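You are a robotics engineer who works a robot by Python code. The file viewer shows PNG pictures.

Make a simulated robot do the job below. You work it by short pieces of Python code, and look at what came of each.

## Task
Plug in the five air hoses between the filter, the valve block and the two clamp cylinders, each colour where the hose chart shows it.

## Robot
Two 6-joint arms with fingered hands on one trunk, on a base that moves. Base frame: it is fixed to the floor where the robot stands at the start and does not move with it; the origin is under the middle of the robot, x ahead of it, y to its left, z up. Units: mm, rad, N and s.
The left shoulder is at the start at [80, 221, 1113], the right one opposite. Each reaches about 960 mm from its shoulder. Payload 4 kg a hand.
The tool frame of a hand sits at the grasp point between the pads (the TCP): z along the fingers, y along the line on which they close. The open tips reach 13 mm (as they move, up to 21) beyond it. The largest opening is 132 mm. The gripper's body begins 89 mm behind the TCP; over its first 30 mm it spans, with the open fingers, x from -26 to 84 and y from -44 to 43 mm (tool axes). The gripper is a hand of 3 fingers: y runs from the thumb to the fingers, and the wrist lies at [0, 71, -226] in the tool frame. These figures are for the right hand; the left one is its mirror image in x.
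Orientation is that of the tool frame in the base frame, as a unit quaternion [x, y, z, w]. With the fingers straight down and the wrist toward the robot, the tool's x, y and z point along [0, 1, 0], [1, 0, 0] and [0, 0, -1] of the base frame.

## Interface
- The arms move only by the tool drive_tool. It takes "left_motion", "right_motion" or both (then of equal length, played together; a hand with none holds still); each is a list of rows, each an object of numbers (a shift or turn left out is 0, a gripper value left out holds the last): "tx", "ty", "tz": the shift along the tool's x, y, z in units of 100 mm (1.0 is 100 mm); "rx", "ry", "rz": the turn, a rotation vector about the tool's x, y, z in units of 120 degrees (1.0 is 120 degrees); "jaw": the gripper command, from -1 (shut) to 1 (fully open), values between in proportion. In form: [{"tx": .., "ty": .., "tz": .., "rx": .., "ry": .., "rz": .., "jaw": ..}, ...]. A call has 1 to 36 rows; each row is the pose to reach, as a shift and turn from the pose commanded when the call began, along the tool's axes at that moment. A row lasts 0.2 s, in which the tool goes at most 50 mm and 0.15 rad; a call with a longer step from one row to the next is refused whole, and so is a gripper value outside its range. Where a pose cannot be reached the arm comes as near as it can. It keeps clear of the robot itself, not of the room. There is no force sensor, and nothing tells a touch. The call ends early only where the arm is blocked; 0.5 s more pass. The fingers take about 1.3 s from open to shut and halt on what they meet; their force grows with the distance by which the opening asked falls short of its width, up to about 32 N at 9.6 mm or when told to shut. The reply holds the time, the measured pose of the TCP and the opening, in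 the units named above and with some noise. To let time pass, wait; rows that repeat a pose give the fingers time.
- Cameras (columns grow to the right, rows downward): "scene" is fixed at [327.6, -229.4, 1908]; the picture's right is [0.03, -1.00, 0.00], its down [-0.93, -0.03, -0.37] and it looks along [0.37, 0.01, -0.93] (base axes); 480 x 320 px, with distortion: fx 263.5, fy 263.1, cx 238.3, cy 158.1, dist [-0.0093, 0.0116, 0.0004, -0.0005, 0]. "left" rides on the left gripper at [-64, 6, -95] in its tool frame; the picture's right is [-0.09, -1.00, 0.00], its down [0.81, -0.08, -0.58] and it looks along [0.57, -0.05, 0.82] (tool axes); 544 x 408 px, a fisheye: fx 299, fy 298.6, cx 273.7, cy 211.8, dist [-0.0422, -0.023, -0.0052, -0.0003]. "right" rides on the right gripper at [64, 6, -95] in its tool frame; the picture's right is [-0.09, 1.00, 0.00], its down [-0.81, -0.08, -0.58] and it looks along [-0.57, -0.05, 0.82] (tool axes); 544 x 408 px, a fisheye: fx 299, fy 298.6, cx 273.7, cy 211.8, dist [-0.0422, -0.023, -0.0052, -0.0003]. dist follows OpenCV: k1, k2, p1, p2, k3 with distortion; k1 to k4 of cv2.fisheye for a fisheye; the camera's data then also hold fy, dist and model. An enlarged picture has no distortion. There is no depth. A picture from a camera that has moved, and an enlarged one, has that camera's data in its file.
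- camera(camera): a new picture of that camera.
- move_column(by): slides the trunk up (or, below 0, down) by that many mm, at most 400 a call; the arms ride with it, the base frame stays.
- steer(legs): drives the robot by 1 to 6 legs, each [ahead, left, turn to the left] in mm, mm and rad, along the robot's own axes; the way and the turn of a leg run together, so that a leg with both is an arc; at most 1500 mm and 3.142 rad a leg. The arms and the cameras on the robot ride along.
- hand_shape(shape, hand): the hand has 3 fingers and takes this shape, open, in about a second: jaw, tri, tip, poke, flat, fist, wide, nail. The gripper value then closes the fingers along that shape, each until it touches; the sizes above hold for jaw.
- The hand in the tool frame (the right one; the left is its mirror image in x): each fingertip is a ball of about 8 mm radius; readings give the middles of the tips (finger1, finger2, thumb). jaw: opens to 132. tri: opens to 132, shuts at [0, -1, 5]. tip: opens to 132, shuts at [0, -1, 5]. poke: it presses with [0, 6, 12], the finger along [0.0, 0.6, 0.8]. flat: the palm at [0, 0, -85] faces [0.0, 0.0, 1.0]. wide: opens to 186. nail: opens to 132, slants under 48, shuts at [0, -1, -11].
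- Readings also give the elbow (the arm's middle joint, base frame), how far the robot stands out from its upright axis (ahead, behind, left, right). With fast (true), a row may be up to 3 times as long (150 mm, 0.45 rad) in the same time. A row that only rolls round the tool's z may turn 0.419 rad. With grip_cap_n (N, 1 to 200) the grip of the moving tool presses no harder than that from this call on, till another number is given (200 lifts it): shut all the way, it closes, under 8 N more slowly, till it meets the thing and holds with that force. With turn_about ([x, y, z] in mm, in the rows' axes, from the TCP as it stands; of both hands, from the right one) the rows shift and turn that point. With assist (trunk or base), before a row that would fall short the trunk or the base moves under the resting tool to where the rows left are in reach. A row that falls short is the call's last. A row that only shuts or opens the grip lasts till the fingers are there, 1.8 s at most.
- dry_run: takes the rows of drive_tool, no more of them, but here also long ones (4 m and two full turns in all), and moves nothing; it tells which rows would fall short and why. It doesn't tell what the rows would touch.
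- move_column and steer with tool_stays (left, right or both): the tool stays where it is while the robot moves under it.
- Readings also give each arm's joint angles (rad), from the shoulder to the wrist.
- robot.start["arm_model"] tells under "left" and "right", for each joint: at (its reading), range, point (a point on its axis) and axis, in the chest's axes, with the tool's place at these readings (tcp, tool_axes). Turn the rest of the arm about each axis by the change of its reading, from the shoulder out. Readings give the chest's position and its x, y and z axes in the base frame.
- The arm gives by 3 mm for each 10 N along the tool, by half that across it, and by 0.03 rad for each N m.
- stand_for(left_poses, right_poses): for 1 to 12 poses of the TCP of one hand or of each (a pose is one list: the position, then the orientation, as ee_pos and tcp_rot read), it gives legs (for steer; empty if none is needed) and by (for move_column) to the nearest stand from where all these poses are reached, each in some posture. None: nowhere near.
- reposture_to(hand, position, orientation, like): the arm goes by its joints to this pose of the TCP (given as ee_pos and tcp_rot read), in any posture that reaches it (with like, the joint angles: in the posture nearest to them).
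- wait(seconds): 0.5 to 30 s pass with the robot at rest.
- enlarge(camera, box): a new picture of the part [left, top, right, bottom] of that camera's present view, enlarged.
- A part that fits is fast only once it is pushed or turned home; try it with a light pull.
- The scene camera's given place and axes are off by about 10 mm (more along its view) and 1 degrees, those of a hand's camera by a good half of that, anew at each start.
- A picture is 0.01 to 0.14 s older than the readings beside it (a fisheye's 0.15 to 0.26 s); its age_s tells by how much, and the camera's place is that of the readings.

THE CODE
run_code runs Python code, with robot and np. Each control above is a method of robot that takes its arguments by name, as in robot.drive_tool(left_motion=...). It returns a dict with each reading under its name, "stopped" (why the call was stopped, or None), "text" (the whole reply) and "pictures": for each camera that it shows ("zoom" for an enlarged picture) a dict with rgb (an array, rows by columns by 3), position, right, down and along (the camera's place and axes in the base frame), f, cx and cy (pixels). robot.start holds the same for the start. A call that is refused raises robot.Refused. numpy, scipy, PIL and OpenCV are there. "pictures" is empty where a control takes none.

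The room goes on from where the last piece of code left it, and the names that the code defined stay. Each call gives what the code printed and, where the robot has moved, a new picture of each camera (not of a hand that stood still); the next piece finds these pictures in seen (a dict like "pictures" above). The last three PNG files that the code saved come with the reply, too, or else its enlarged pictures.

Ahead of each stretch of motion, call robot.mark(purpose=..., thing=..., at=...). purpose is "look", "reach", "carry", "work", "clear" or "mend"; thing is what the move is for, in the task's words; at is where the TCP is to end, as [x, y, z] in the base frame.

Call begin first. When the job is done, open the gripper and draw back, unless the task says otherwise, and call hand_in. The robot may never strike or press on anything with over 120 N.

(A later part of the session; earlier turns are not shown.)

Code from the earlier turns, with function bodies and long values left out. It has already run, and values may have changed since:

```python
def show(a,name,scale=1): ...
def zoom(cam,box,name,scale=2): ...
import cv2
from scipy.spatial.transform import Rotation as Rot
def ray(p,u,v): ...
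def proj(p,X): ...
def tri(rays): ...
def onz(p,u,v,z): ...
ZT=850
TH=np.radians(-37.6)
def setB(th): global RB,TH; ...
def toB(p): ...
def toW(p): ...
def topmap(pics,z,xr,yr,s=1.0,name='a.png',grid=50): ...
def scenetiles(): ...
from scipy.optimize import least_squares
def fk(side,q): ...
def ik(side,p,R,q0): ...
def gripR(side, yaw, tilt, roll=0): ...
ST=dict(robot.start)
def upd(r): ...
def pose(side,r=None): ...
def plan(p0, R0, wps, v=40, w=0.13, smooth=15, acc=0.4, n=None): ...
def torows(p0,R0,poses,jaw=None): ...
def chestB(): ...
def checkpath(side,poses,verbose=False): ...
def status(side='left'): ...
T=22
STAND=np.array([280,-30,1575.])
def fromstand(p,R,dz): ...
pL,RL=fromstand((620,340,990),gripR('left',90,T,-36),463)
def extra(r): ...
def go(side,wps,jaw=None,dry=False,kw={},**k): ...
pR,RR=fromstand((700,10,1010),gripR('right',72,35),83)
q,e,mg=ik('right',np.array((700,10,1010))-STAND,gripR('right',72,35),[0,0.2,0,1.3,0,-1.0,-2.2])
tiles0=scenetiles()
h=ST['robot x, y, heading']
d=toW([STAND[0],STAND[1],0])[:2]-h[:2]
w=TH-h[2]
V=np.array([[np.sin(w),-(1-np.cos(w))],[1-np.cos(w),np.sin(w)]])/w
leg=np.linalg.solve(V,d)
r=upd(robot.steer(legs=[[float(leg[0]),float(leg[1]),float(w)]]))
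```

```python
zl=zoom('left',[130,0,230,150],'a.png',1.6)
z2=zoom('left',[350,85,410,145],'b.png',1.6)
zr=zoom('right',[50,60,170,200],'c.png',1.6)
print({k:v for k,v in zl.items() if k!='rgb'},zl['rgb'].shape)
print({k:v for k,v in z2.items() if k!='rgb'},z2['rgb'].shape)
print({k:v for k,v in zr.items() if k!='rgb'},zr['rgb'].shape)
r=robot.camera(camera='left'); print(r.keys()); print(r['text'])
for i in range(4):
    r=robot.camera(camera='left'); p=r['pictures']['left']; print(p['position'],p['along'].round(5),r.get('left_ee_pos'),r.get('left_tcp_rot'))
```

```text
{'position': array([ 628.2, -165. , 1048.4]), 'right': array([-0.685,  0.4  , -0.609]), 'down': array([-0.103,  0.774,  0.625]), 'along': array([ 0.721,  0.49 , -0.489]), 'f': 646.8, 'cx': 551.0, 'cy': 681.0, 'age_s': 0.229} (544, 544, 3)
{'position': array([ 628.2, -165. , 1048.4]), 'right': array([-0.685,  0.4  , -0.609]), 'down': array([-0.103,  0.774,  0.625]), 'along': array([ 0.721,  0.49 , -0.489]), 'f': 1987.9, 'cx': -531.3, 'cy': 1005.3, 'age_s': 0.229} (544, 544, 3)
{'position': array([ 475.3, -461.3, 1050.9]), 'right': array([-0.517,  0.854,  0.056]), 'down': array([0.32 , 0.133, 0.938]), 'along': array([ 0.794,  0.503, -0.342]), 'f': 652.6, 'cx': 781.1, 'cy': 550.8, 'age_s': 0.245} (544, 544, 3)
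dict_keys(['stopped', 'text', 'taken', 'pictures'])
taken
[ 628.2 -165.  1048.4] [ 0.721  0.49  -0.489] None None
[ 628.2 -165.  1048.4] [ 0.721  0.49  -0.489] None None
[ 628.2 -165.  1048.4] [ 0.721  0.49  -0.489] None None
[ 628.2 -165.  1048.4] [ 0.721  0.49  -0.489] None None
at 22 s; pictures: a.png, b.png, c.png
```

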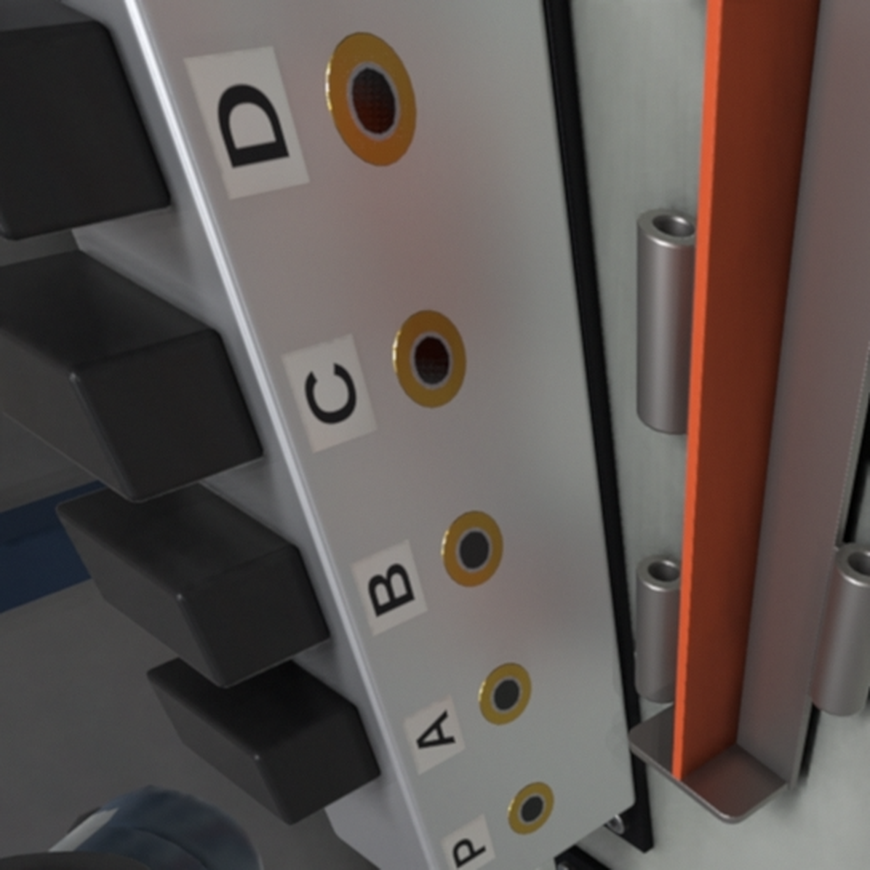

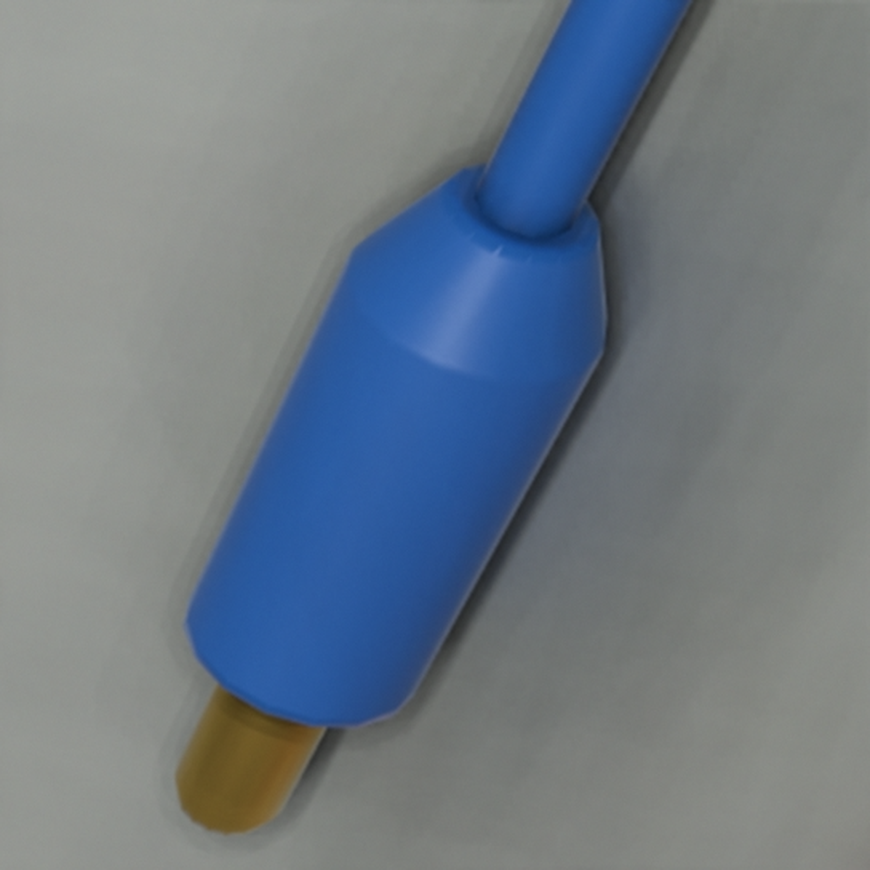

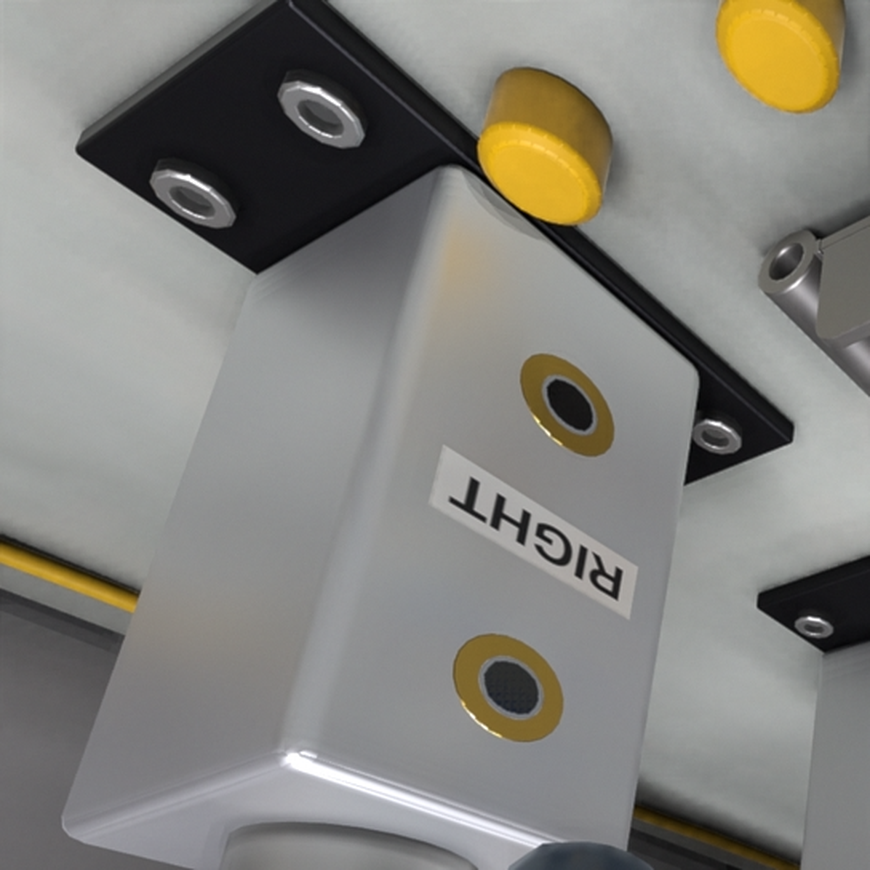

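```python
CORR={'left':np.zeros(6),'right':np.zeros(6),'scene':np.zeros(6)}
def camnom(p):
    Rc=np.stack([p['right'],p['down'],p['along']],1); U,_,Vt=np.linalg.svd(Rc); return toB(p['position']),RB.T@(U@Vt)
def applyc(o,R,c): return o+R@c[:3], R@Rot.from_rotvec(c[3:]).as_matrix()
class View:
    def __init__(s,cam):
        s.cam=cam; s.pic=robot.camera(camera=cam)['pictures'][cam]; s.o0,s.R0=camnom(s.pic); s.obs={}; s.d=np.zeros(6); s.t=ST['time']; s.z={}
        if cam!='scene': s.tp,s.tR=pose(cam)
    def pose(s): return applyc(*applyc(s.o0,s.R0,CORR[s.cam]),s.d)
    def nrm(s,X):
        o,R=s.pose(); c=(np.asarray(X,float)-o)@R; return c[...,:2]/c[...,2:3]
    def rawpx(s,X):
        o,R=s.pose(); c=(np.asarray(X,float)-o)@R; p=dict(s.pic); p.update(position=np.zeros(3),right=np.eye(3)[0],down=np.eye(3)[1],along=np.eye(3)[2]); return proj(p,c),c
    def ray(s,n):
        o,R=s.pose(); n=np.asarray(n,float); d=np.concatenate([n,np.ones(n.shape[:-1]+(1,))],-1)@R.T; return o,d/np.linalg.norm(d,axis=-1,keepdims=True)
    def zoom(s,X,rad):
        uv,c=s.rawpx(X); H,W=s.pic['rgb'].shape[:2]
        if c[2]<0 or not(3<uv[0]<W-3 and 3<uv[1]<H-3): return None
        h=max(rad*s.pic['f']/np.linalg.norm(c),16)
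        box=[max(0,uv[0]-h),max(0,uv[1]-h),min(W,uv[0]+h),min(H,uv[1]+h)]
        return robot.enlarge(camera=s.cam,box=[int(round(b)) for b in box])['pictures']['zoom']
def px2n(z,uv): return (np.asarray(uv,float)-[z['cx'],z['cy']])/z['f']
def n2px(z,n): return np.asarray(n)*z['f']+[z['cx'],z['cy']]
def subcontours(score,thr,up=3):
    sc=cv2.resize(score.astype(np.float32),None,fx=up,fy=up,interpolation=cv2.INTER_CUBIC)
    cs,_=cv2.findContours((sc>thr).astype(np.uint8),cv2.RETR_EXTERNAL,cv2.CHAIN_APPROX_NONE)
    return [(c[:,0,:]+0.5)/up-0.5 for c in cs if len(c)>30*up]
def circfit(P):
    A=np.c_[2*P,np.ones(len(P))]; s=np.linalg.lstsq(A,(P**2).sum(1),rcond=None)[0]; return s[:2],np.sqrt(max(s[2]+s[:2]@s[:2],1e-9))
PTS={'F':np.array([840,653,905.]),'P':np.array([840,520,888.]),'A':np.array([840,477,888.]),'B':np.array([840,434,888.]),'C':np.array([840,391,888.]),'D':np.array([840,348,888.]),'Ll':np.array([840,197,890.]),'Lu':np.array([840,197,940.]),'Rl':np.array([840,43,890.]),'Ru':np.array([840,43,940.])}
RING=9.0
DBG=[]
def ring(v,name,rad=22,tol=15):
    X=PTS[name]; z=v.zoom(X,rad)
    if z is None: return None
    im=z['rgb'].astype(np.float32); sat=((im[...,0]+im[...,1])/2-im[...,2])/((im[...,0]+im[...,1])/2+8); sat=cv2.GaussianBlur(sat,(0,0),1.0)
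    best=None; rng=np.random.default_rng(0)
    for c in subcontours(sat,0.30):
        o,d=v.ray(px2n(z,c)); Q=(o+d*((X[0]-o[0])/d[:,0:1]))[:,1:]
        tolr=max(0.25,np.linalg.norm(X-o)/1200)
        bi=None
        for it in range(60):
            cc,rr=circfit(Q[rng.choice(len(Q),3,replace=False)])
            if not 0.8*RING<rr<1.2*RING or np.linalg.norm(cc-X[1:])>tol: continue
            inl=np.abs(np.linalg.norm(Q-cc,axis=1)-rr)<tolr
            if bi is None or inl.sum()>bi.sum(): bi=inl
        if bi is None: continue
        for it in range(3):
            cc,rr=circfit(Q[bi]); bi=np.abs(np.linalg.norm(Q-cc,axis=1)-rr)<tolr
        if bi.sum()<10: continue
        cov=len(set(((np.arctan2(*(Q[bi]-cc).T)+np.pi)/np.pi*18).astype(int)))/36
        if cov>0.4 and (best is None or cov-np.linalg.norm(cc-X[1:])/40>best[0]): best=(cov-np.linalg.norm(cc-X[1:])/40,cc,rr,cov,c[bi])
    dbg=z['rgb'].copy()
    if best is None:
        DBG.append(cv2.resize(dbg,(220,220))); return None
    _,cc,rr,cov,c=best; C=np.r_[X[0],cc]; n=v.nrm(C)
    for u in c[::6]: cv2.circle(dbg,(int(round(u[0])),int(round(u[1]))),1,(0,255,0),-1)
    u=n2px(z,n); cv2.circle(dbg,(int(u[0]),int(u[1])),3,(255,0,0),-1); cv2.putText(dbg,name,(5,40),0,1.3,(255,0,255),3); DBG.append(cv2.resize(dbg,(220,220)))
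    o,_=v.pose(); v.obs[name]=dict(n=n,size=rr/np.linalg.norm(C-o),cov=cov)
    return C,rr,cov
def sheet(name='a.png',cols=6):
    global DBG
    if not DBG: return
    L=DBG+[np.zeros_like(DBG[0])]*((-len(DBG))%cols)
    show(np.vstack([np.hstack(L[i:i+cols]) for i in range(0,len(L),cols)]),name); DBG=[]
VIEWS=[]
def survey(cam,names=None,**k):
    v=View(cam)
    for n in (names or list(PTS)):
        r=ring(v,n,**k)
        if r: print(cam,n,r[0].round(1),'r %.2f cov %.2f'%r[1:])
    VIEWS.append(v); return v
vs=survey('scene',rad=30,tol=22); vl=survey('left',['F','P','A','B','C','D'],rad=30,tol=22); vr=survey('right',rad=30,tol=22); sheet()
```

```text
scene F [840.  662.5 886. ] r 8.39 cov 0.81
scene P [840.  520.6 883.5] r 8.43 cov 0.86
scene A [840.  476.9 884.6] r 8.49 cov 0.89
scene B [840.  433.3 885.1] r 8.47 cov 0.92
scene C [840.  389.9 886.1] r 8.43 cov 0.94
scene Ll [840.  196.2 879. ] r 8.45 cov 1.00
scene Lu [840.  196.3 938.8] r 8.60 cov 1.00
scene Rl [840.   42.7 881.8] r 8.57 cov 1.00
scene Ru [840.   42.5 941.2] r 8.73 cov 1.00
left F [840.  646.  895.9] r 9.43 cov 1.00
left P [840.  502.7 889.6] r 9.61 cov 1.00
left A [840.  458.2 889.3] r 9.64 cov 1.00
left B [840.  413.6 889. ] r 9.68 cov 1.00
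left C [840.  368.9 888.7] r 9.69 cov 1.00
left D [840.  368.9 888.7] r 9.68 cov 1.00
right P [840.  510.2 882.6] r 9.60 cov 0.89
right A [840.  461.9 883.2] r 9.82 cov 1.00
right B [840.  413.8 883.9] r 10.09 cov 1.00
right C [840.  413.7 883.9] r 10.02 cov 1.00
right D [840.  365.9 884.6] r 10.13 cov 1.00
right Ll [840.  200.9 875.9] r 10.10 cov 1.00
right Lu [840.  201.  942.4] r 10.11 cov 1.00
right Rl [840.   33.9 878.4] r 10.01 cov 1.00
right Ru [840.   34.1 944.4] r 9.96 cov 1.00
at 22 s; pictures: a.png
```

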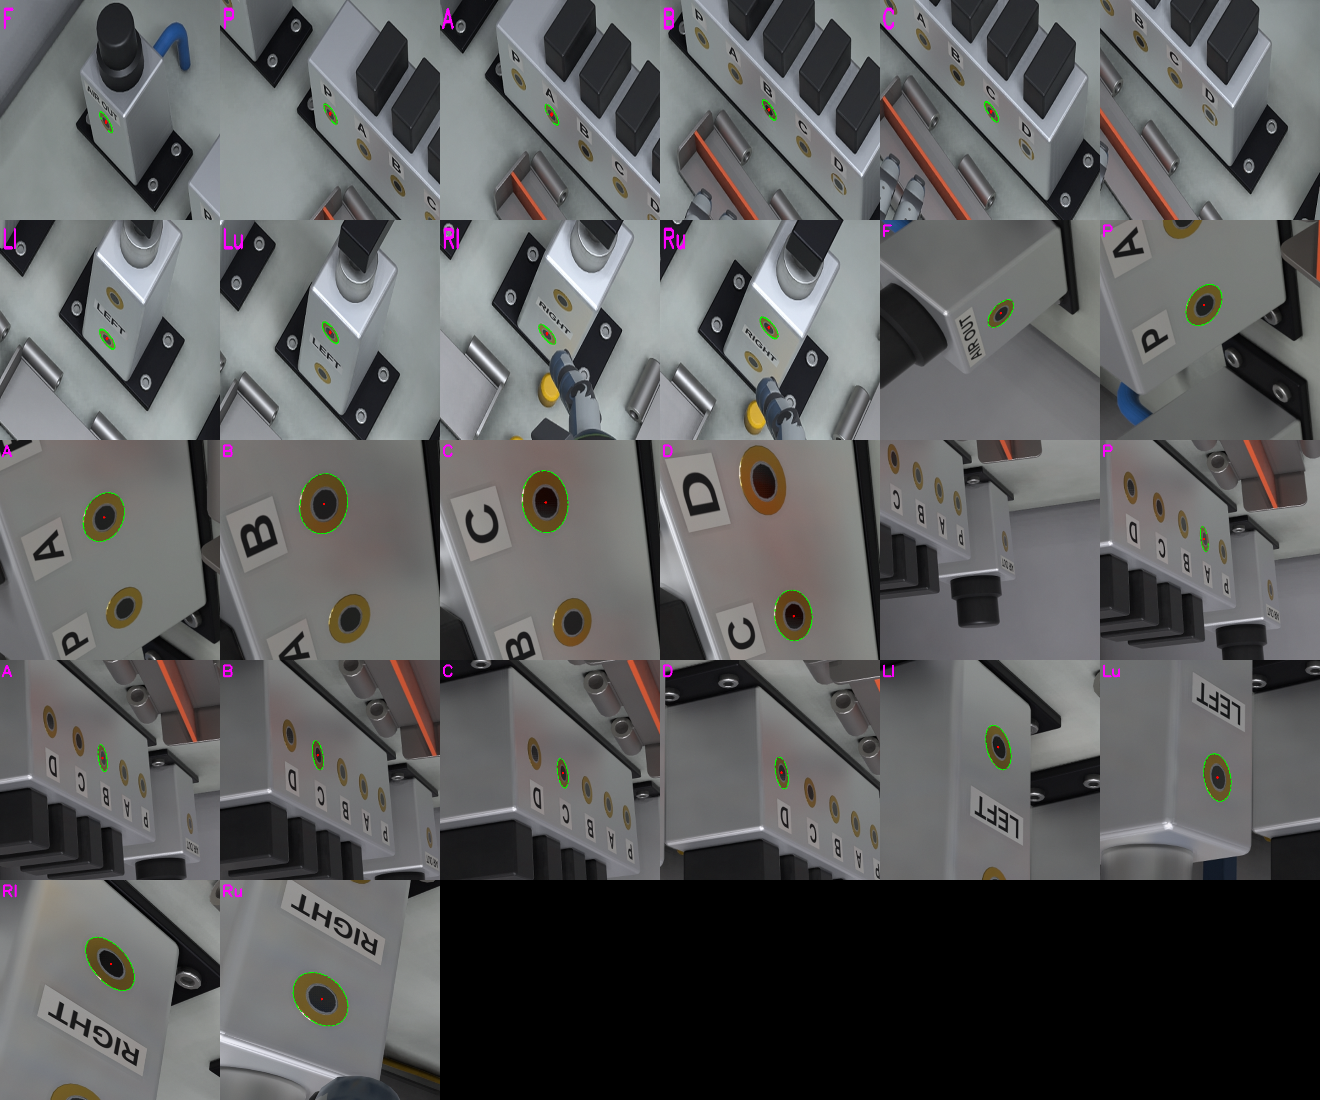

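```python
del vl.obs['D']
o=vr.obs; o['B']=o['A']; o['A']=o['P']; del o['P']
FREE={}   # other fixed points
TIPOBS=[] # (cam, point in tool frame, normalised image point, sigma mm)
def camintool(cam):
    L=[(v.tR.T@(v.o0-v.tp),v.tR.T@v.R0) for v in VIEWS if v.cam==cam]
    return np.mean([a for a,b in L],0),Rot.from_matrix([b for a,b in L]).mean().as_matrix()
GEO=np.array([822,340,888,43,0,822,650,895,822,197,880,62,822,43,9.0])
def geo2pts(g):
    P={}; u=np.array([-np.sin(g[4]),np.cos(g[4]),0])
    for i,n in enumerate('DCBAP'): P[n]=g[:3]+u*g[3]*i
    P['F']=g[5:8].copy(); P['Ll']=g[8:11].copy(); P['Lu']=g[8:11]+[0,0,g[11]]; P['Rl']=np.array([g[12],g[13],g[10]]); P['Ru']=P['Rl']+[0,0,g[11]]
    return P
def BA(verbose=True,last=40):
    global GEO,RING
    cams=['left','right','scene']; fr=list(FREE); VV=[v for v in VIEWS if v.obs]; hv=[v for v in VV if v.cam!='scene']
    cit={c:camintool(c) for c in cams[:2]}
    x0=np.r_[GEO,np.concatenate([CORR[c] for c in cams]),np.concatenate([FREE[k] for k in fr]) if fr else [],np.concatenate([v.d for v in hv])]
    def unpack(x):
        g=x[:15]; i=15
        for c in cams: CORR[c]=x[i:i+6].copy(); i+=6
        for k in fr: FREE[k]=x[i:i+3].copy(); i+=3
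        for v in hv: v.d=x[i:i+6].copy(); i+=6
        return g
    def f(x,rep=False):
        g=unpack(x); P=geo2pts(g); P.update(FREE); res=[]
        for v in VV:
            o,R=v.pose(); e=[]
            for k,ob in v.obs.items():
                c=(P[k]-o)@R; D=np.linalg.norm(c); n=np.r_[ob['n'],1]; n/=np.linalg.norm(n); er=np.cross(c,n)
                sg=ob.get('sg',1)*(0.08+D*0.0004)/ob.get('cov',1)**2; res+=list(er/sg); e.append(np.linalg.norm(er))
                if 'size' in ob and v.cam!='scene' and ob['cov']>0.8: res.append((ob['size']*D-g[14])/(0.03+D*0.0003))
            if rep: print(v.cam,v.t,'n',len(e),'max %.2f'%max(e),'d',v.d[:3].round(2),(v.d[3:]*1000).round(1))
        for cam,pt,n,sg in TIPOBS:
            o,R=applyc(*cit[cam],CORR[cam]); c=(pt-o)@R; n=np.r_[n,1]; er=np.cross(c,n/np.linalg.norm(n)); res+=list(er/sg)
            if rep: print('tip',cam,pt,er.round(2))
        for c in cams:
            s=1 if c=='scene' else 0.6; res+=list(CORR[c][:3]/(8*s))+list(CORR[c][3:]/(0.014*s))
        for v in hv: res+=list(v.d[:3]/0.4)+list(v.d[3:]/0.0012)
        u=np.array([np.cos(g[4]),np.sin(g[4]),0])
        for k in('F','Ll','Rl'): res.append((P[k]-P['D'])@u/0.5)
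        return np.array(res)
    s=least_squares(f,x0,loss='soft_l1',f_scale=2,x_scale='jac',max_nfev=30); f(s.x,verbose); GEO=s.x[:15].copy(); PTS.update(geo2pts(GEO)); RING=GEO[14]
    C=np.sqrt(np.diag(np.linalg.inv(s.jac.T@s.jac)))
    print('cost %.1f'%s.cost,'geo',GEO.round(2),'yaw deg %.2f'%np.degrees(GEO[4]),'\n sd',C[:15].round(2))
    for i,c in enumerate(cams): print(c,CORR[c][:3].round(2),np.degrees(CORR[c][3:]).round(2),'sd',C[15+6*i:18+6*i].round(2))
    for k in fr: print(k,FREE[k].round(1),end='; ')
BA()
print(camintool('left'))
zoom('left',[70,125,140,230],'a.png',1.5);zoom('left',[410,180,475,250],'b.png',1.5)
```

```text
scene 21.8 n 9 max 0.27 d [0. 0. 0.] [0. 0. 0.]
left 21.8 n 5 max 0.03 d [-0.01  0.02 -0.  ] [-0.   0.1 -0.1]
right 21.8 n 8 max 0.05 d [ 0.   -0.01  0.01] [-0.1 -0.1  0. ]
cost 7.3 geo [824.59 322.5  901.75  42.11   0.   824.12 627.17 906.84 824.76 175.81 891.96  60.13 825.05  25.36   9.07] yaw deg 0.09 
 sd [4.28 4.27 4.39 0.44 0.01 5.15 6.59 4.43 4.12 3.72 4.44 0.68 4.15 3.57 0.1 ]
left [-1.81  2.8  -0.2 ] [-0.13  0.26 -0.34] sd [3.73 3.68 3.85]
right [ 0.25 -2.05  1.96] [-0.41 -0.32  0.13] sd [3.77 3.8  3.42]
scene [ 6.4   4.69 -0.78] [-0.6   0.1   0.44] sd [6.27 6.24 7.38]
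(array([-61.358,   6.79 , -93.171]), array([[-0.093,  0.815,  0.573],
       [-0.996, -0.075, -0.054],
       [-0.001, -0.575,  0.818]]))
at 22 s; pictures: a.png, b.png
```

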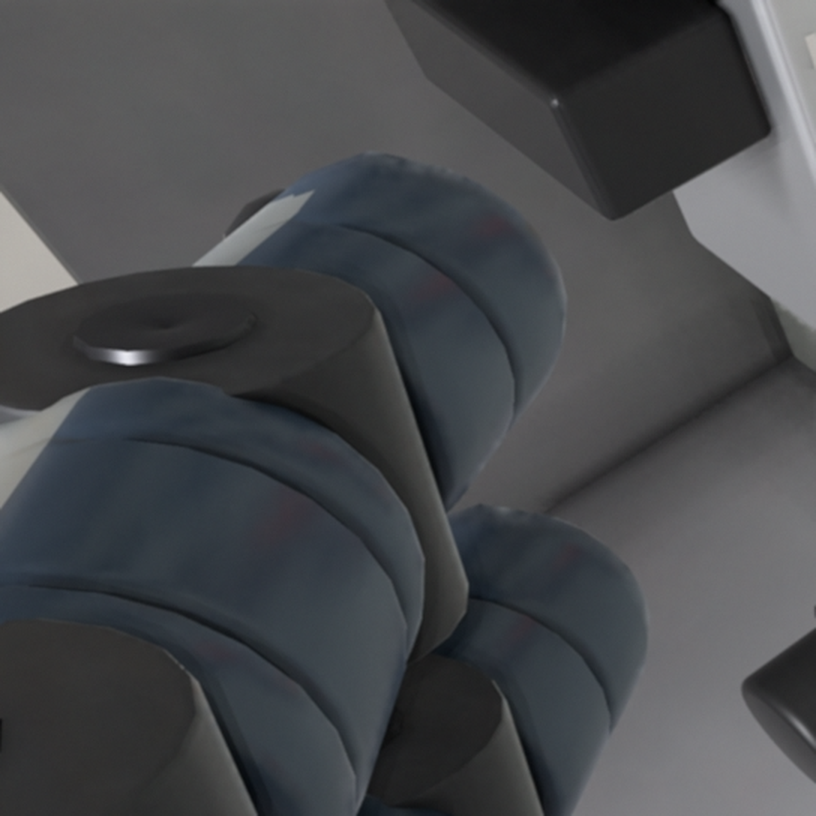

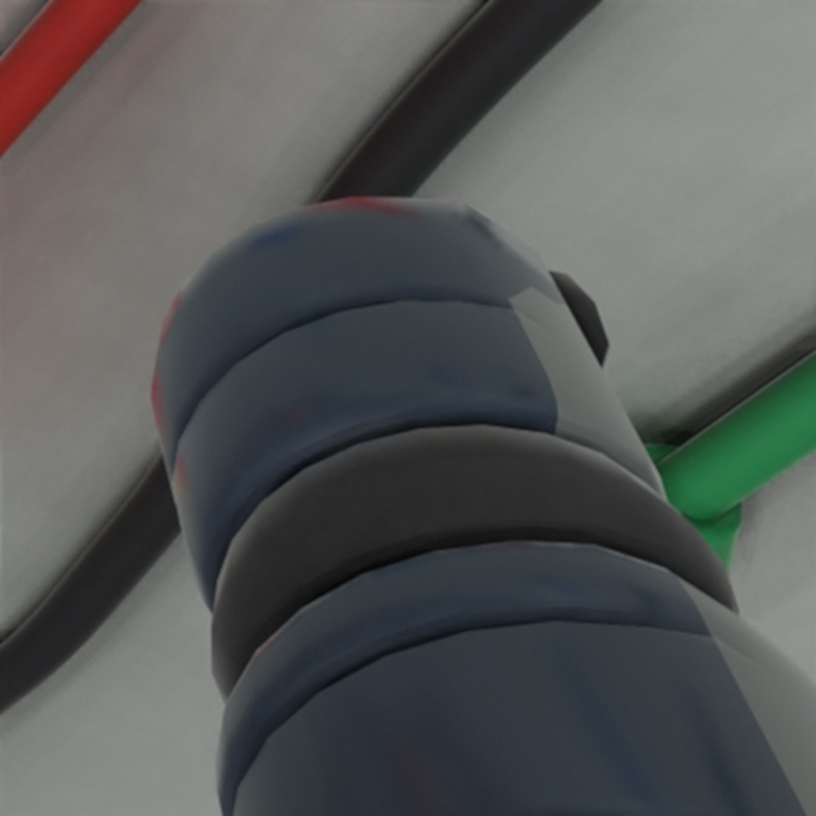

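```python
DIM=np.array([8.5,26,7,4.8,4.0,13.0])  # body radius, body length, cone length, cone end radius, tip radius, tip length
ANG=np.linspace(0,2*np.pi,48,endpoint=False); DIRS=np.c_[np.cos(np.linspace(0,2*np.pi,240,endpoint=False)),np.sin(np.linspace(0,2*np.pi,240,endpoint=False))]
def uvec(yaw,pit): return np.array([np.cos(yaw)*np.cos(pit),np.sin(yaw)*np.cos(pit),np.sin(pit)])
def plugpts(x,D=None):
    D=DIM if D is None else D
    c=x[:3]; u=uvec(x[3],x[4]); a=np.cross(u,[0,0,1.]); a/=np.linalg.norm(a); b=np.cross(u,a); circ=np.outer(np.cos(ANG),a)+np.outer(np.sin(ANG),b)
    body=np.vstack([c+u*s+circ*r for s,r in[(0,D[0]),(-D[1],D[0]),(-D[1]-D[2],D[3])]])
    tip=np.vstack([c+u*s+circ*r for s,r in[(0,D[4])]+[(D[5]-D[4]+D[4]*np.sin(t),D[4]*np.cos(t)) for t in np.linspace(0,np.pi/2,7)]])
    hose=np.vstack([c+u*s+circ*3.6 for s in(-D[1]-D[2],-D[1]-D[2]-15)])
    return body,tip,hose
def sdist(hullpts,P):
    h=(hullpts@DIRS.T).max(0); return (P@DIRS.T-h).max(1)
def cscore(rgb,col):
    im=cv2.GaussianBlur(rgb.astype(np.float32),(0,0),1.0); R,G,B=im[...,0],im[...,1],im[...,2]; s=R+G+B+25
    if col=='blue': return (B-R)/s/0.30
    if col=='red': return (R-G)/s/0.42
    if col=='green': return (G-R)/s/0.33
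    if col=='yellow': return ((R+G)/2-B)/s/0.33
    if col=='brass': return np.minimum((R+G)/2-B,(G-B)*1.6)/s/0.24*(R>G*0.95)
    if col=='black': return np.clip((110-s/3)/55,0,1.2)*(np.abs(B-R)/s<0.085)
from scipy.ndimage import map_coordinates
def fingermask(v,P):
    # nominal capsules of the left fingers hiding the plug: True where hidden
    return np.zeros(len(P),bool)
def edges(v,z,x,col,rng_mm,parts=('body','tip')):
    body,tip,hose=[n2px(z,v.nrm(p)) for p in plugpts(x)]; o,R=v.pose(); ppm=z['f']/((x[:3]-o)@R[:,2]); out=[]
    for part,pts,others in(('body',body,[hose,tip]),('tip',tip,[body])):
        if part not in parts: continue
        key=(id(z),col if part=='body' else 'brass')
        if key not in v.z: v.z[key]=cscore(z['rgb'],key[1])
        S=v.z[key]
        H=cv2.convexHull(pts.astype(np.float32))[:,0,:].astype(float); H=np.vstack([H,H[:1]]); L=np.r_[0,np.cumsum(np.linalg.norm(np.diff(H,axis=0),axis=1))]
        s=np.arange(0,L[-1],0.7*ppm); P=np.c_[np.interp(s,L,H[:,0]),np.interp(s,L,H[:,1])]
        N=DIRS[(P@DIRS.T-(pts@DIRS.T).max(0)).argmax(1)]
        ok=np.ones(len(P),bool)
        for ot in others: ok&=sdist(ot,P)>0.5*ppm
        m=max(2.5,0.45*ppm); t=np.arange(-rng_mm*ppm-m,rng_mm*ppm+m,0.5); E=[]
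        for p,n in zip(P[ok],N[ok]):
            q=p+np.outer(t,n)
            if q.min()<1 or q[:,0].max()>S.shape[1]-2 or q[:,1].max()>S.shape[0]-2: continue
            f=map_coordinates(S,[q[:,1],q[:,0]],order=1); k=int(m*2); cs=np.r_[0,np.cumsum(f)]; i=np.arange(k,len(t)-k)
            if len(i)<1: continue
            a=(cs[i]-cs[i-k])/k; b=(cs[i+k]-cs[i])/k; g=(a-b)*(a>0.5)*(b<0.62); j=g.argmax()
            if g[j]<0.25: continue
            ii=i[j]; mid=(f[ii-k]+f[ii+k-1])/2; w=f[ii-k:ii+k]; cr=np.where((w[:-1]>=mid)&(w[1:]<mid))[0]
            if not len(cr): continue
            c=cr[np.abs(cr-k).argmin()]; E.append(p+n*(t[ii-k+c]+0.5*(w[c]-mid)/(w[c]-w[c+1])))
        if E:
            E=np.array(E); E=E[~fingermask(v,px2n(z,E))]
            if len(E): out.append((part,px2n(z,E)))
    return out
def plugres(v,ed,x,D=None):
    b,t,_=plugpts(x,D); o,R=v.pose(); dep=(x[:3]-o)@R[:,2]; sg=0.07+np.linalg.norm(x[:3]-o)*0.0005
    return np.concatenate([sdist(v.nrm(b if p=='body' else t),E)*dep/sg for p,E in ed]) if ed else np.zeros(0)
def coarse(v,z,x,col):
    # image shift that best lays the body on its colour
    S=np.clip(cscore(z['rgb'],col),0,1); b,t,h=[n2px(z,v.nrm(p)) for p in plugpts(x)]; H,W=S.shape
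    M=np.zeros((H,W),np.float32); cv2.fillConvexPoly(M,cv2.convexHull(b.astype(np.int32)),1.0)
    k=int(np.sqrt(M.sum())*0.2)+1; M=M-0.5*(cv2.dilate(M,np.ones((2*k+1,2*k+1),np.uint8))-M)
    from scipy.signal import fftconvolve
    C=fftconvolve(S-0.3,M[::-1,::-1],mode='full'); j,i=np.unravel_index(C.argmax(),C.shape); return np.array([i-(W-1),j-(H-1)])/z['f']
def drawplug(v,z,x,ed,size=330):
    d=z['rgb'].copy()
    for p in plugpts(x)[:2]: cv2.polylines(d,[cv2.convexHull((n2px(z,v.nrm(p))*8).astype(np.int32))],True,(255,255,255),1,cv2.LINE_AA,3)
    for p,E in ed:
        for u in n2px(z,E): cv2.circle(d,(int(round(u[0])),int(round(u[1]))),2,(255,0,255),-1)
    h,w=d.shape[:2]; s=max(h,w); e=np.zeros((s,s,3),np.uint8); e[:h,:w]=d
    DBG.append(cv2.resize(e,(size,size),interpolation=cv2.INTER_AREA))
def fitplug(views,x0,col,sig=(8,8,8,0.3,0.02),rad=38,do_coarse=True,size=330,zs=None,gates=(3,2,1.2,0.7,0.5)):
    x0=np.array(x0,float); x=x0.copy(); zs=zs or [v.zoom(x[:3]-uvec(x[3],x[4])*10,rad) for v in views]
    VZ=[(v,z) for v,z in zip(views,zs) if z is not None]; sig=np.array(sig,float); xs=[x.copy() for _ in VZ]
    if do_coarse:
        for i,(v,z) in enumerate(VZ):
            n=v.nrm(x[:3])+coarse(v,z,x,col); o,d=v.ray(n); xs[i][:3]=o+d*np.linalg.norm(x[:3]-o)
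    for it,g in enumerate(gates):
        eds=[edges(v,z,xs[i] if it==0 else x,col,g) for i,(v,z) in enumerate(VZ)]
        def f(y): return np.concatenate([plugres(v,ed,y)*0.5 for (v,z),ed in zip(VZ,eds)])
        def ff(y):
            r=f(y); c=(3 if it==0 else 1.0); return np.r_[np.sign(r)*c*np.sqrt(np.log1p((r/c)**2)) if it else r/np.sqrt(np.sqrt(1+(r/c)**2)),(y-x0)/sig]
        s=least_squares(ff,x,x_scale=[1,1,1,.03,.03],diff_step=None,max_nfev=25); x=s.x
    for (v,z),ed in zip(VZ,eds): drawplug(v,z,x,ed,size)
    sd=np.sqrt(np.diag(np.linalg.inv(s.jac.T@s.jac)))
    print(col,'face',x[:3].round(2),'yaw %.1f pitch %.1f'%tuple(np.degrees(x[3:])),'sd',sd[:3].round(2),np.degrees(sd[3:]).round(1),'n',[sum(len(E) for _,E in ed) for ed in eds],'rms',[round(float(np.median(np.abs(plugres(v,ed,x)))),2) if ed else None for (v,z),ed in zip(VZ,eds)])
    return x,list(zip(VZ,eds))
DBG=[]
xb,eb=fitplug([vl,vr,vs],[628,392,868,np.pi/2,0],'blue')
xr,er=fitplug([vl,vr,vs],[582,470,868,np.pi/2,0],'red')
xk,ek=fitplug([vr,vs],[553,186,868,-np.pi/2,0],'black')
sheet(cols=3)
```

```text
blue face [630.51 389.8  857.58] yaw 91.0 pitch 0.3 sd [0.12 0.22 0.19] [0.3 0.7] n [79, 54, 0] rms [1.37, 0.51, None]
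red face [585.7  469.06 857.95] yaw 89.8 pitch -3.0 sd [0.08 0.35 0.25] [0.3 0.6] n [56, 46, 82] rms [0.96, 0.88, 0.68]
black face [555.08 183.52 858.29] yaw -90.0 pitch -1.1 sd [0.09 0.23 0.18] [0.3 0.5] n [74, 136] rms [0.94, 0.94]
at 22 s; pictures: a.png
```

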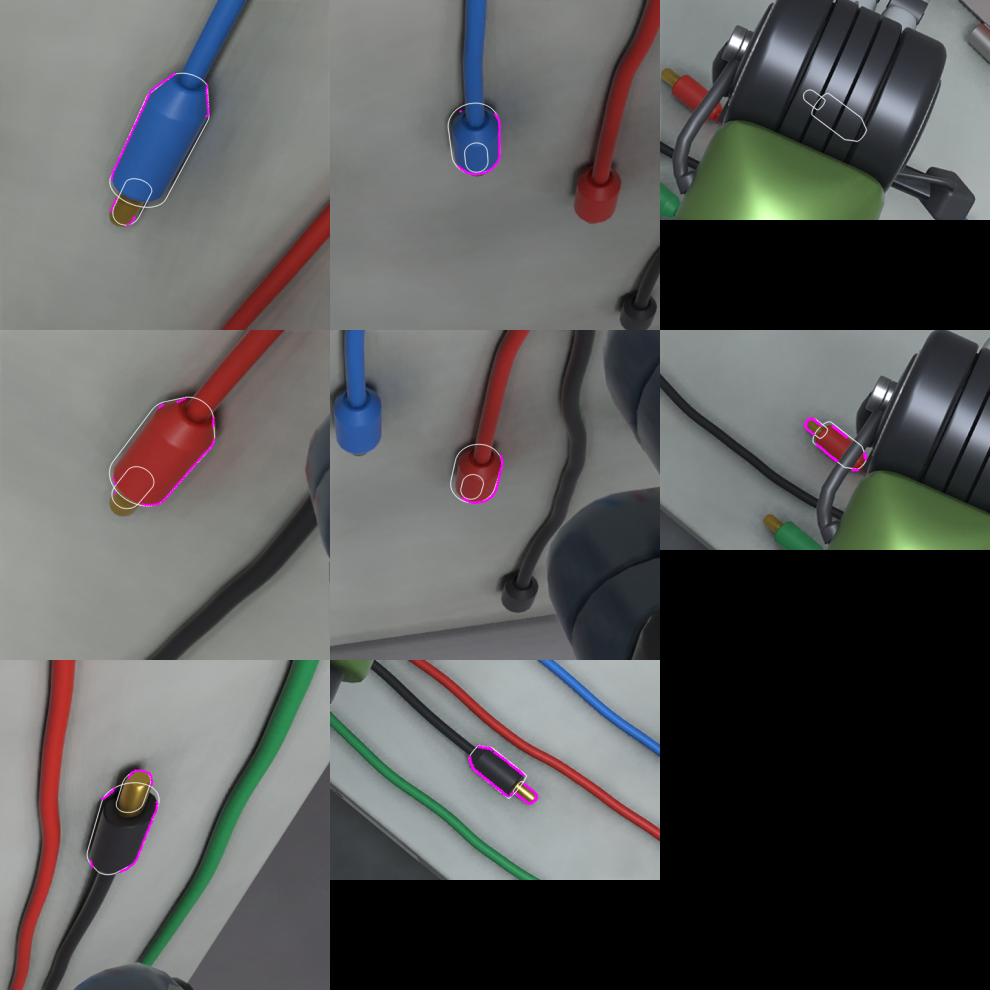

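```python
def fitdims(items,gate=1.8,iters=3):
    global DIM
    for it in range(iters):
        data=[]
        for x,e,col in items:
            for (v,z),_ in e:
                ed=edges(v,z,x,col,gate)
                if sum(len(E) for _,E in ed)>20: data.append((x,v,z,ed))
        def f(y):
            D=y[:6]; res=[]
            for i,(x,v,z,ed) in enumerate(data):
                d=y[6+5*i:11+5*i]; res+=[plugres(v,ed,x+d,D),d/[1,1,1,0.03,0.015]]
            return np.concatenate(res)
        s=least_squares(f,np.r_[DIM,np.zeros(5*len(data))],loss='soft_l1',max_nfev=15); DIM=s.x[:6].copy(); print(DIM,s.cost,len(s.fun))
    for i,(x,v,z,ed) in enumerate(data): drawplug(v,z,x+s.x[6+5*i:11+5*i],ed,400); print(s.x[6+5*i:11+5*i])
fitdims([(xb,eb,'blue'),(xr,er,'red'),(xk,ek,'black')],iters=2); sheet(cols=3)
```

```text
[ 7.863 25.641  6.82   4.452  3.691 13.305] 431.4771895559561 803
[ 7.793 26.208  6.625  4.092  3.657 15.18 ] 206.69407431769554 761
[ 0.733 -0.946 -0.392 -0.013  0.006]
[-0.299  0.165  0.82  -0.012  0.002]
[-0.647  0.565 -0.046  0.006  0.04 ]
[-1.088  0.092  0.831  0.012  0.032]
[-0.312 -1.777 -0.85  -0.005 -0.044]
[ 0.436 -0.111  1.677  0.006  0.02 ]
[-0.006  1.381  0.028  0.012  0.014]
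at 22 s; pictures: a.png
```

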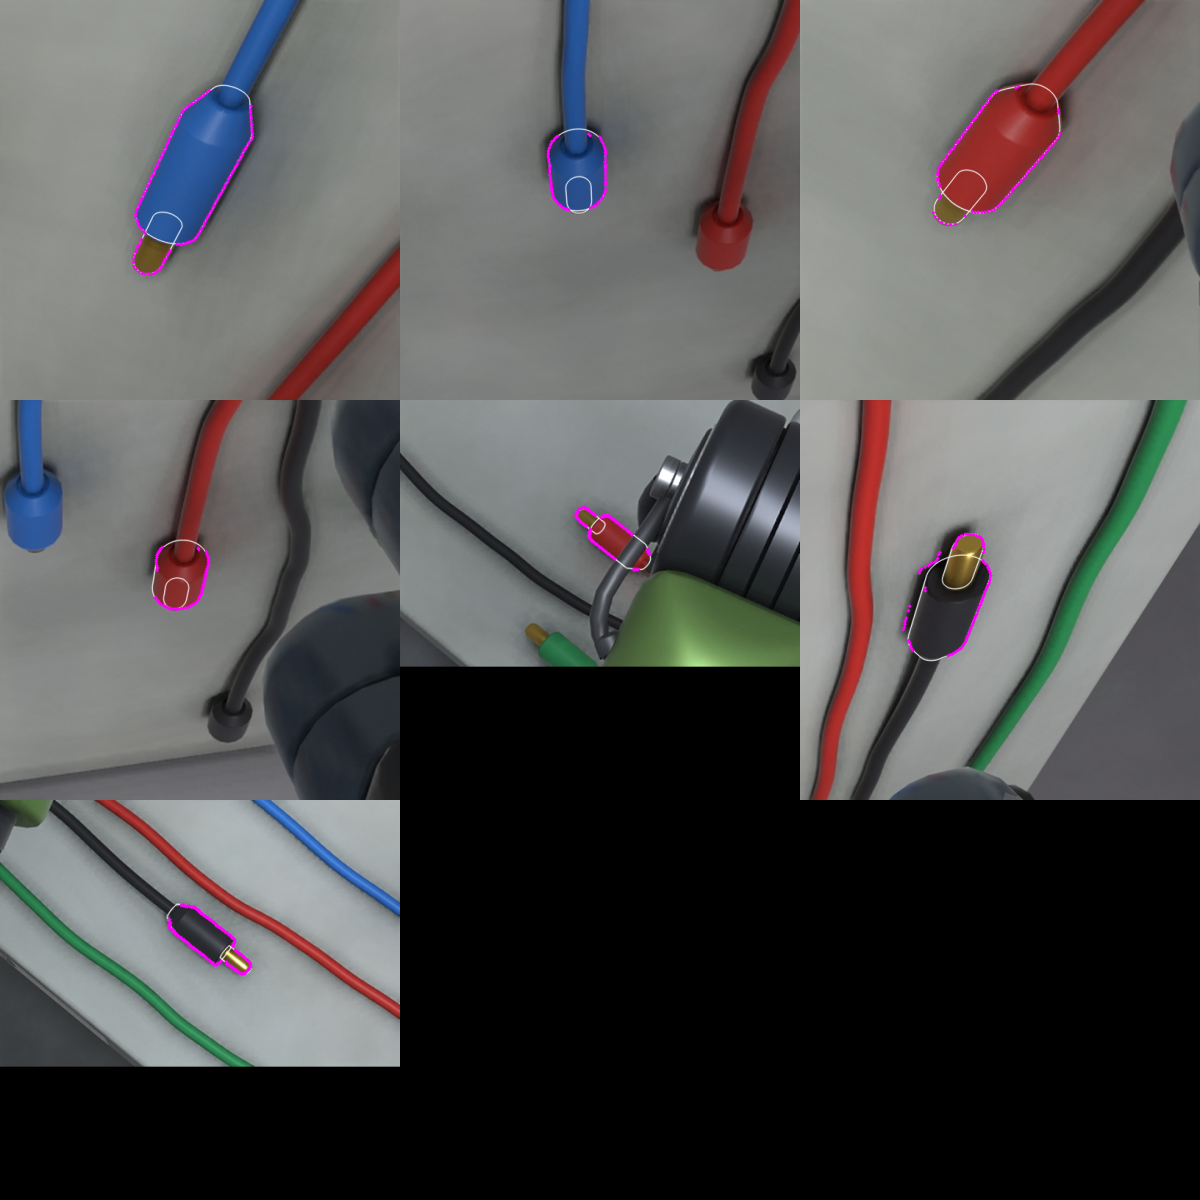

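```python
DIM=np.array([7.9,26,6.5,4.3,3.7,15.0])
robot.mark(purpose='reach',thing='blue air hose, left plug',at=toW((630,374,905)).tolist())
r=upd(robot.hand_shape(shape='tip',hand='left')); print(r['left_fingertips'],r['left_finger_gap']); extra(r)
for roll in (0,-4,-8):
    for z in (862,905):
        c,Rc=chestB(); q,e,mg=ik('left',Rc.T@(np.array((630,374,z))-c),Rc.T@gripR('left',90,T,roll),ST['left_joint angles']); print(roll,z,q,e.round(3),mg.round(3))
```

```text
[[-11.9, 74.2, 5.7], [12.5, 73.7, 4.7], [-0.4, -75.1, 3.8]] 131.9
0 862 [ 0.235  0.014  0.     1.274 -0.485 -1.91  -0.127] 0.0 0.097
0 905 [ 0.238 -0.035  0.     1.457 -0.513 -2.007 -0.199] 0.023 0.0
-4 862 [ 0.245 -0.03   0.     1.338 -0.467 -1.86  -0.118] 0.0 0.147
-4 905 [ 0.245 -0.067  0.     1.508 -0.49  -1.979 -0.183] 0.0 0.028
-8 862 [ 0.257 -0.073  0.     1.394 -0.45  -1.805 -0.108] 0.0 0.202
-8 905 [ 0.257 -0.107  0.     1.559 -0.467 -1.922 -0.168] 0.0 0.085
at 23 s; pictures: scene
```

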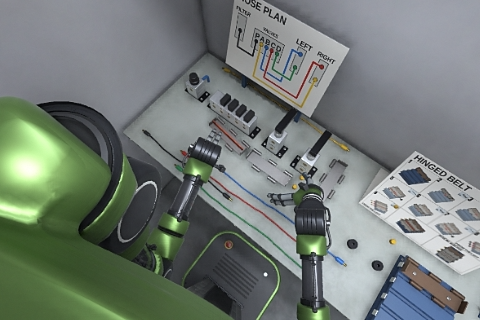

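```python
def J(g): return float(np.clip(g/66-1,-1,1))
def ramp(g0,g1,frac=0.7):
    return lambda n:[J(g0+(g1-g0)*min(1,(i+1)/(frac*n))) for i in range(n)]
r=go('left',[((630,372,910),gripR('left',91,T,-10))],jaw=ramp(132,34),v=30,w=0.09); print(r['left_fingertips'])
v1=survey('left',['F','P','A','B','C','D'],tol=12); v2=survey('right',tol=12); sheet('a.png'); BA()
x,e=fitplug([v1,v2],xb,'blue',size=450); sheet('b.png',cols=2)
```

```text
t 25.7 left B [629.4 372.4 910. ] gap 34.1 q [ 0.264 -0.138  0.     1.618 -0.452 -1.915 -0.155] stopped None
left joints allow a turn about the tool's z of: [2.618, -2.967]
 rows 8 err [-0.6  0.4  0. ] rot [ 0.001 -0.002 -0.003]
[[-12.3, 25.2, 4.4], [12.3, 24.9, 5.8], [0.3, -25.6, 3.3]]
left A [824.4 449.  902.8] r 9.06 cov 1.00
left B [824.5 407.  902.7] r 9.07 cov 1.00
left C [824.5 364.9 902.6] r 9.10 cov 1.00
right P [824.3 491.7 901.5] r 8.27 cov 0.81
right A [824.4 449.3 901.7] r 8.46 cov 0.89
right B [824.5 407.  901.6] r 8.69 cov 1.00
right C [824.5 364.9 901.7] r 8.94 cov 1.00
right D [824.6 322.6 901.7] r 9.00 cov 1.00
right Ll [824.8 175.9 891.9] r 9.07 cov 1.00
right Lu [824.8 175.8 952.1] r 9.11 cov 1.00
right Rl [825.   25.3 892. ] r 9.11 cov 1.00
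right Ru [825.   25.4 952.2] r 9.09 cov 1.00
scene 21.8 n 9 max 0.31 d [0. 0. 0.] [0. 0. 0.]
left 21.8 n 5 max 0.02 d [-0.03  0.08  0.06] [-0.3 -0.  -0.1]
right 21.8 n 8 max 0.07 d [-0.01 -0.   -0.01] [-0.1 -0.   0. ]
left 25.7 n 3 max 0.08 d [ 0.01 -0.07 -0.06] [0.2 0.1 0. ]
right 25.7 n 9 max 0.14 d [ 0.01 -0.01  0.02] [-0.  -0.1  0.1]
cost 17.8 geo [825.62 322.15 902.39  42.1   -0.   826.05 627.03 907.39 825.3  175.27 892.65  60.05 825.14  24.96   9.04] yaw deg -0.09 
 sd [3.27 3.92 3.21 0.37 0.01 3.68 5.81 3.23 3.36 3.5  3.26 0.56 3.61 3.45 0.08]
left [-3.12  2.27 -0.06] [-0.09  0.2  -0.28] sd [2.29 2.46 3.37]
right [ 0.3  -1.69  1.99] [-0.45 -0.46  0.17] sd [3.36 3.05 3.3 ]
scene [ 6.76  5.07 -0.97] [-0.54  0.12  0.59] sd [6.21 6.13 6.79]
blue face [632.27 387.63 860.23] yaw 90.0 pitch 0.1 sd [0.05 0.19 0.19] [0.1 0.4] n [135, 57] rms [0.6, 1.31]
at 26 s; pictures: scene, left, a.png, b.png
```

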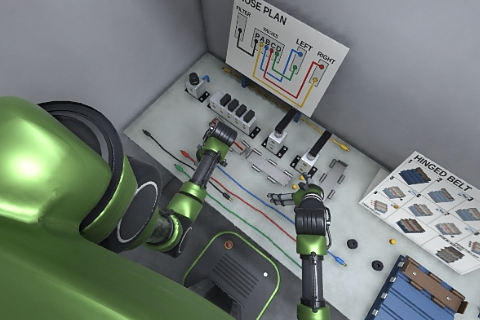

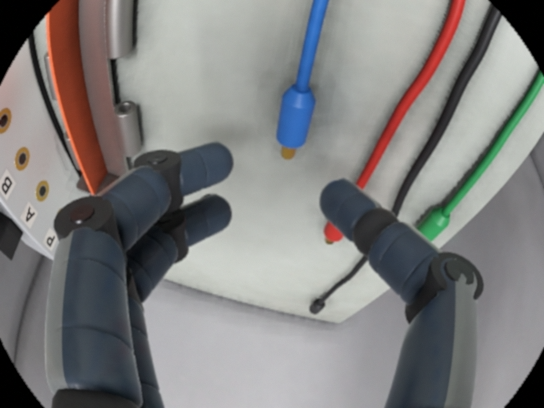

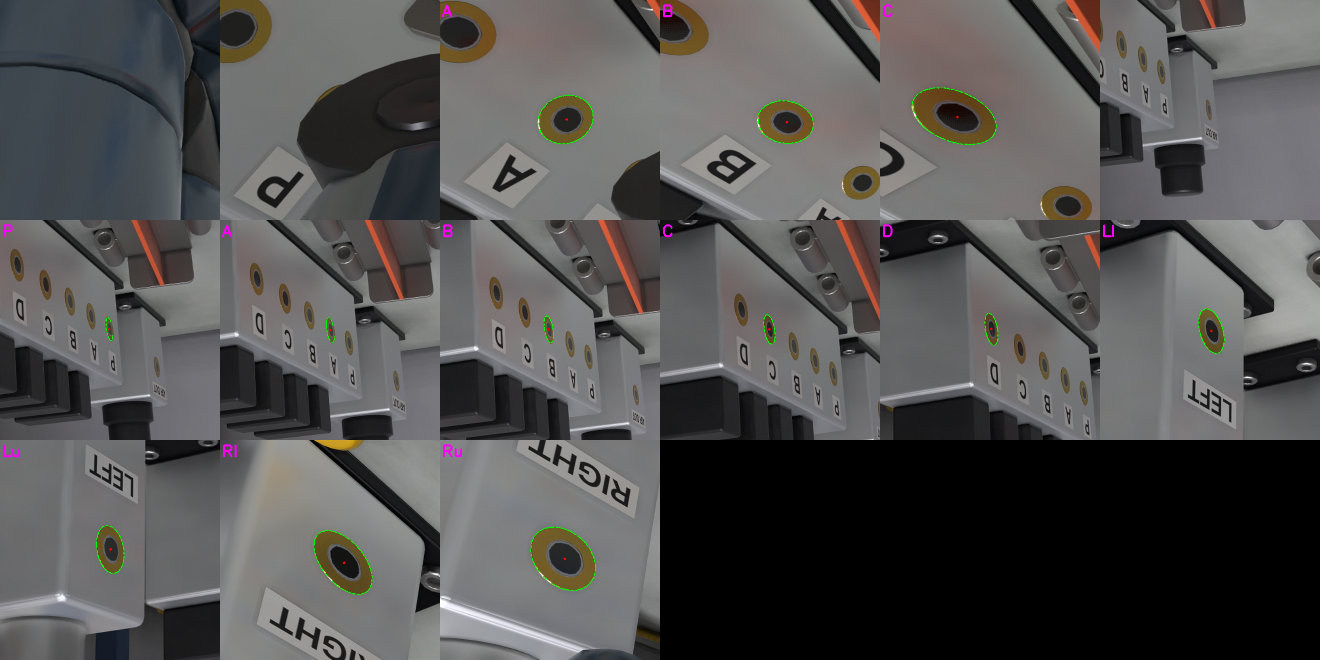

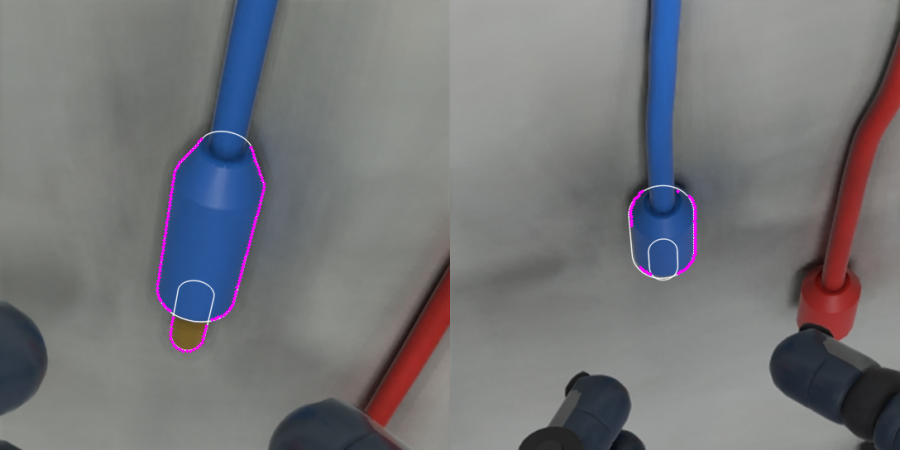

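```python
p,R=pose('left')
z=v2.zoom(p+[0,-10,45],95); show(z['rgb'][::-1,::-1],'a.png',1.7)
z=robot.enlarge(camera='left',box=[130,90,400,300])['pictures']['zoom']; d=z['rgb'].copy()
for t in ([-12,25,5],[12,25,5],[0,-25.6,4]):
    X=p+R@t; o,_=v1.pose(); w=(X-o)/np.linalg.norm(X-o); a=np.cross(w,[0,0,1]);a/=np.linalg.norm(a);b=np.cross(w,a)
    c=n2px(z,v1.nrm(X+8*(np.outer(np.cos(ANG),a)+np.outer(np.sin(ANG),b)))); cv2.polylines(d,[(c*8).astype(np.int32)],True,(255,255,0),1,cv2.LINE_AA,3)
show(d,'b.png',2)
for v in VIEWS:
    if v.cam!='scene': print(v.cam,(v.tR.T@(v.o0-v.tp)).round(2))
```

```text
left [-61.36   6.79 -93.17]
right [ 62.79   6.05 -96.47]
left [-61.47   6.08 -94.39]
right [ 62.86   6.11 -96.52]
at 26 s; pictures: a.png, b.png
```

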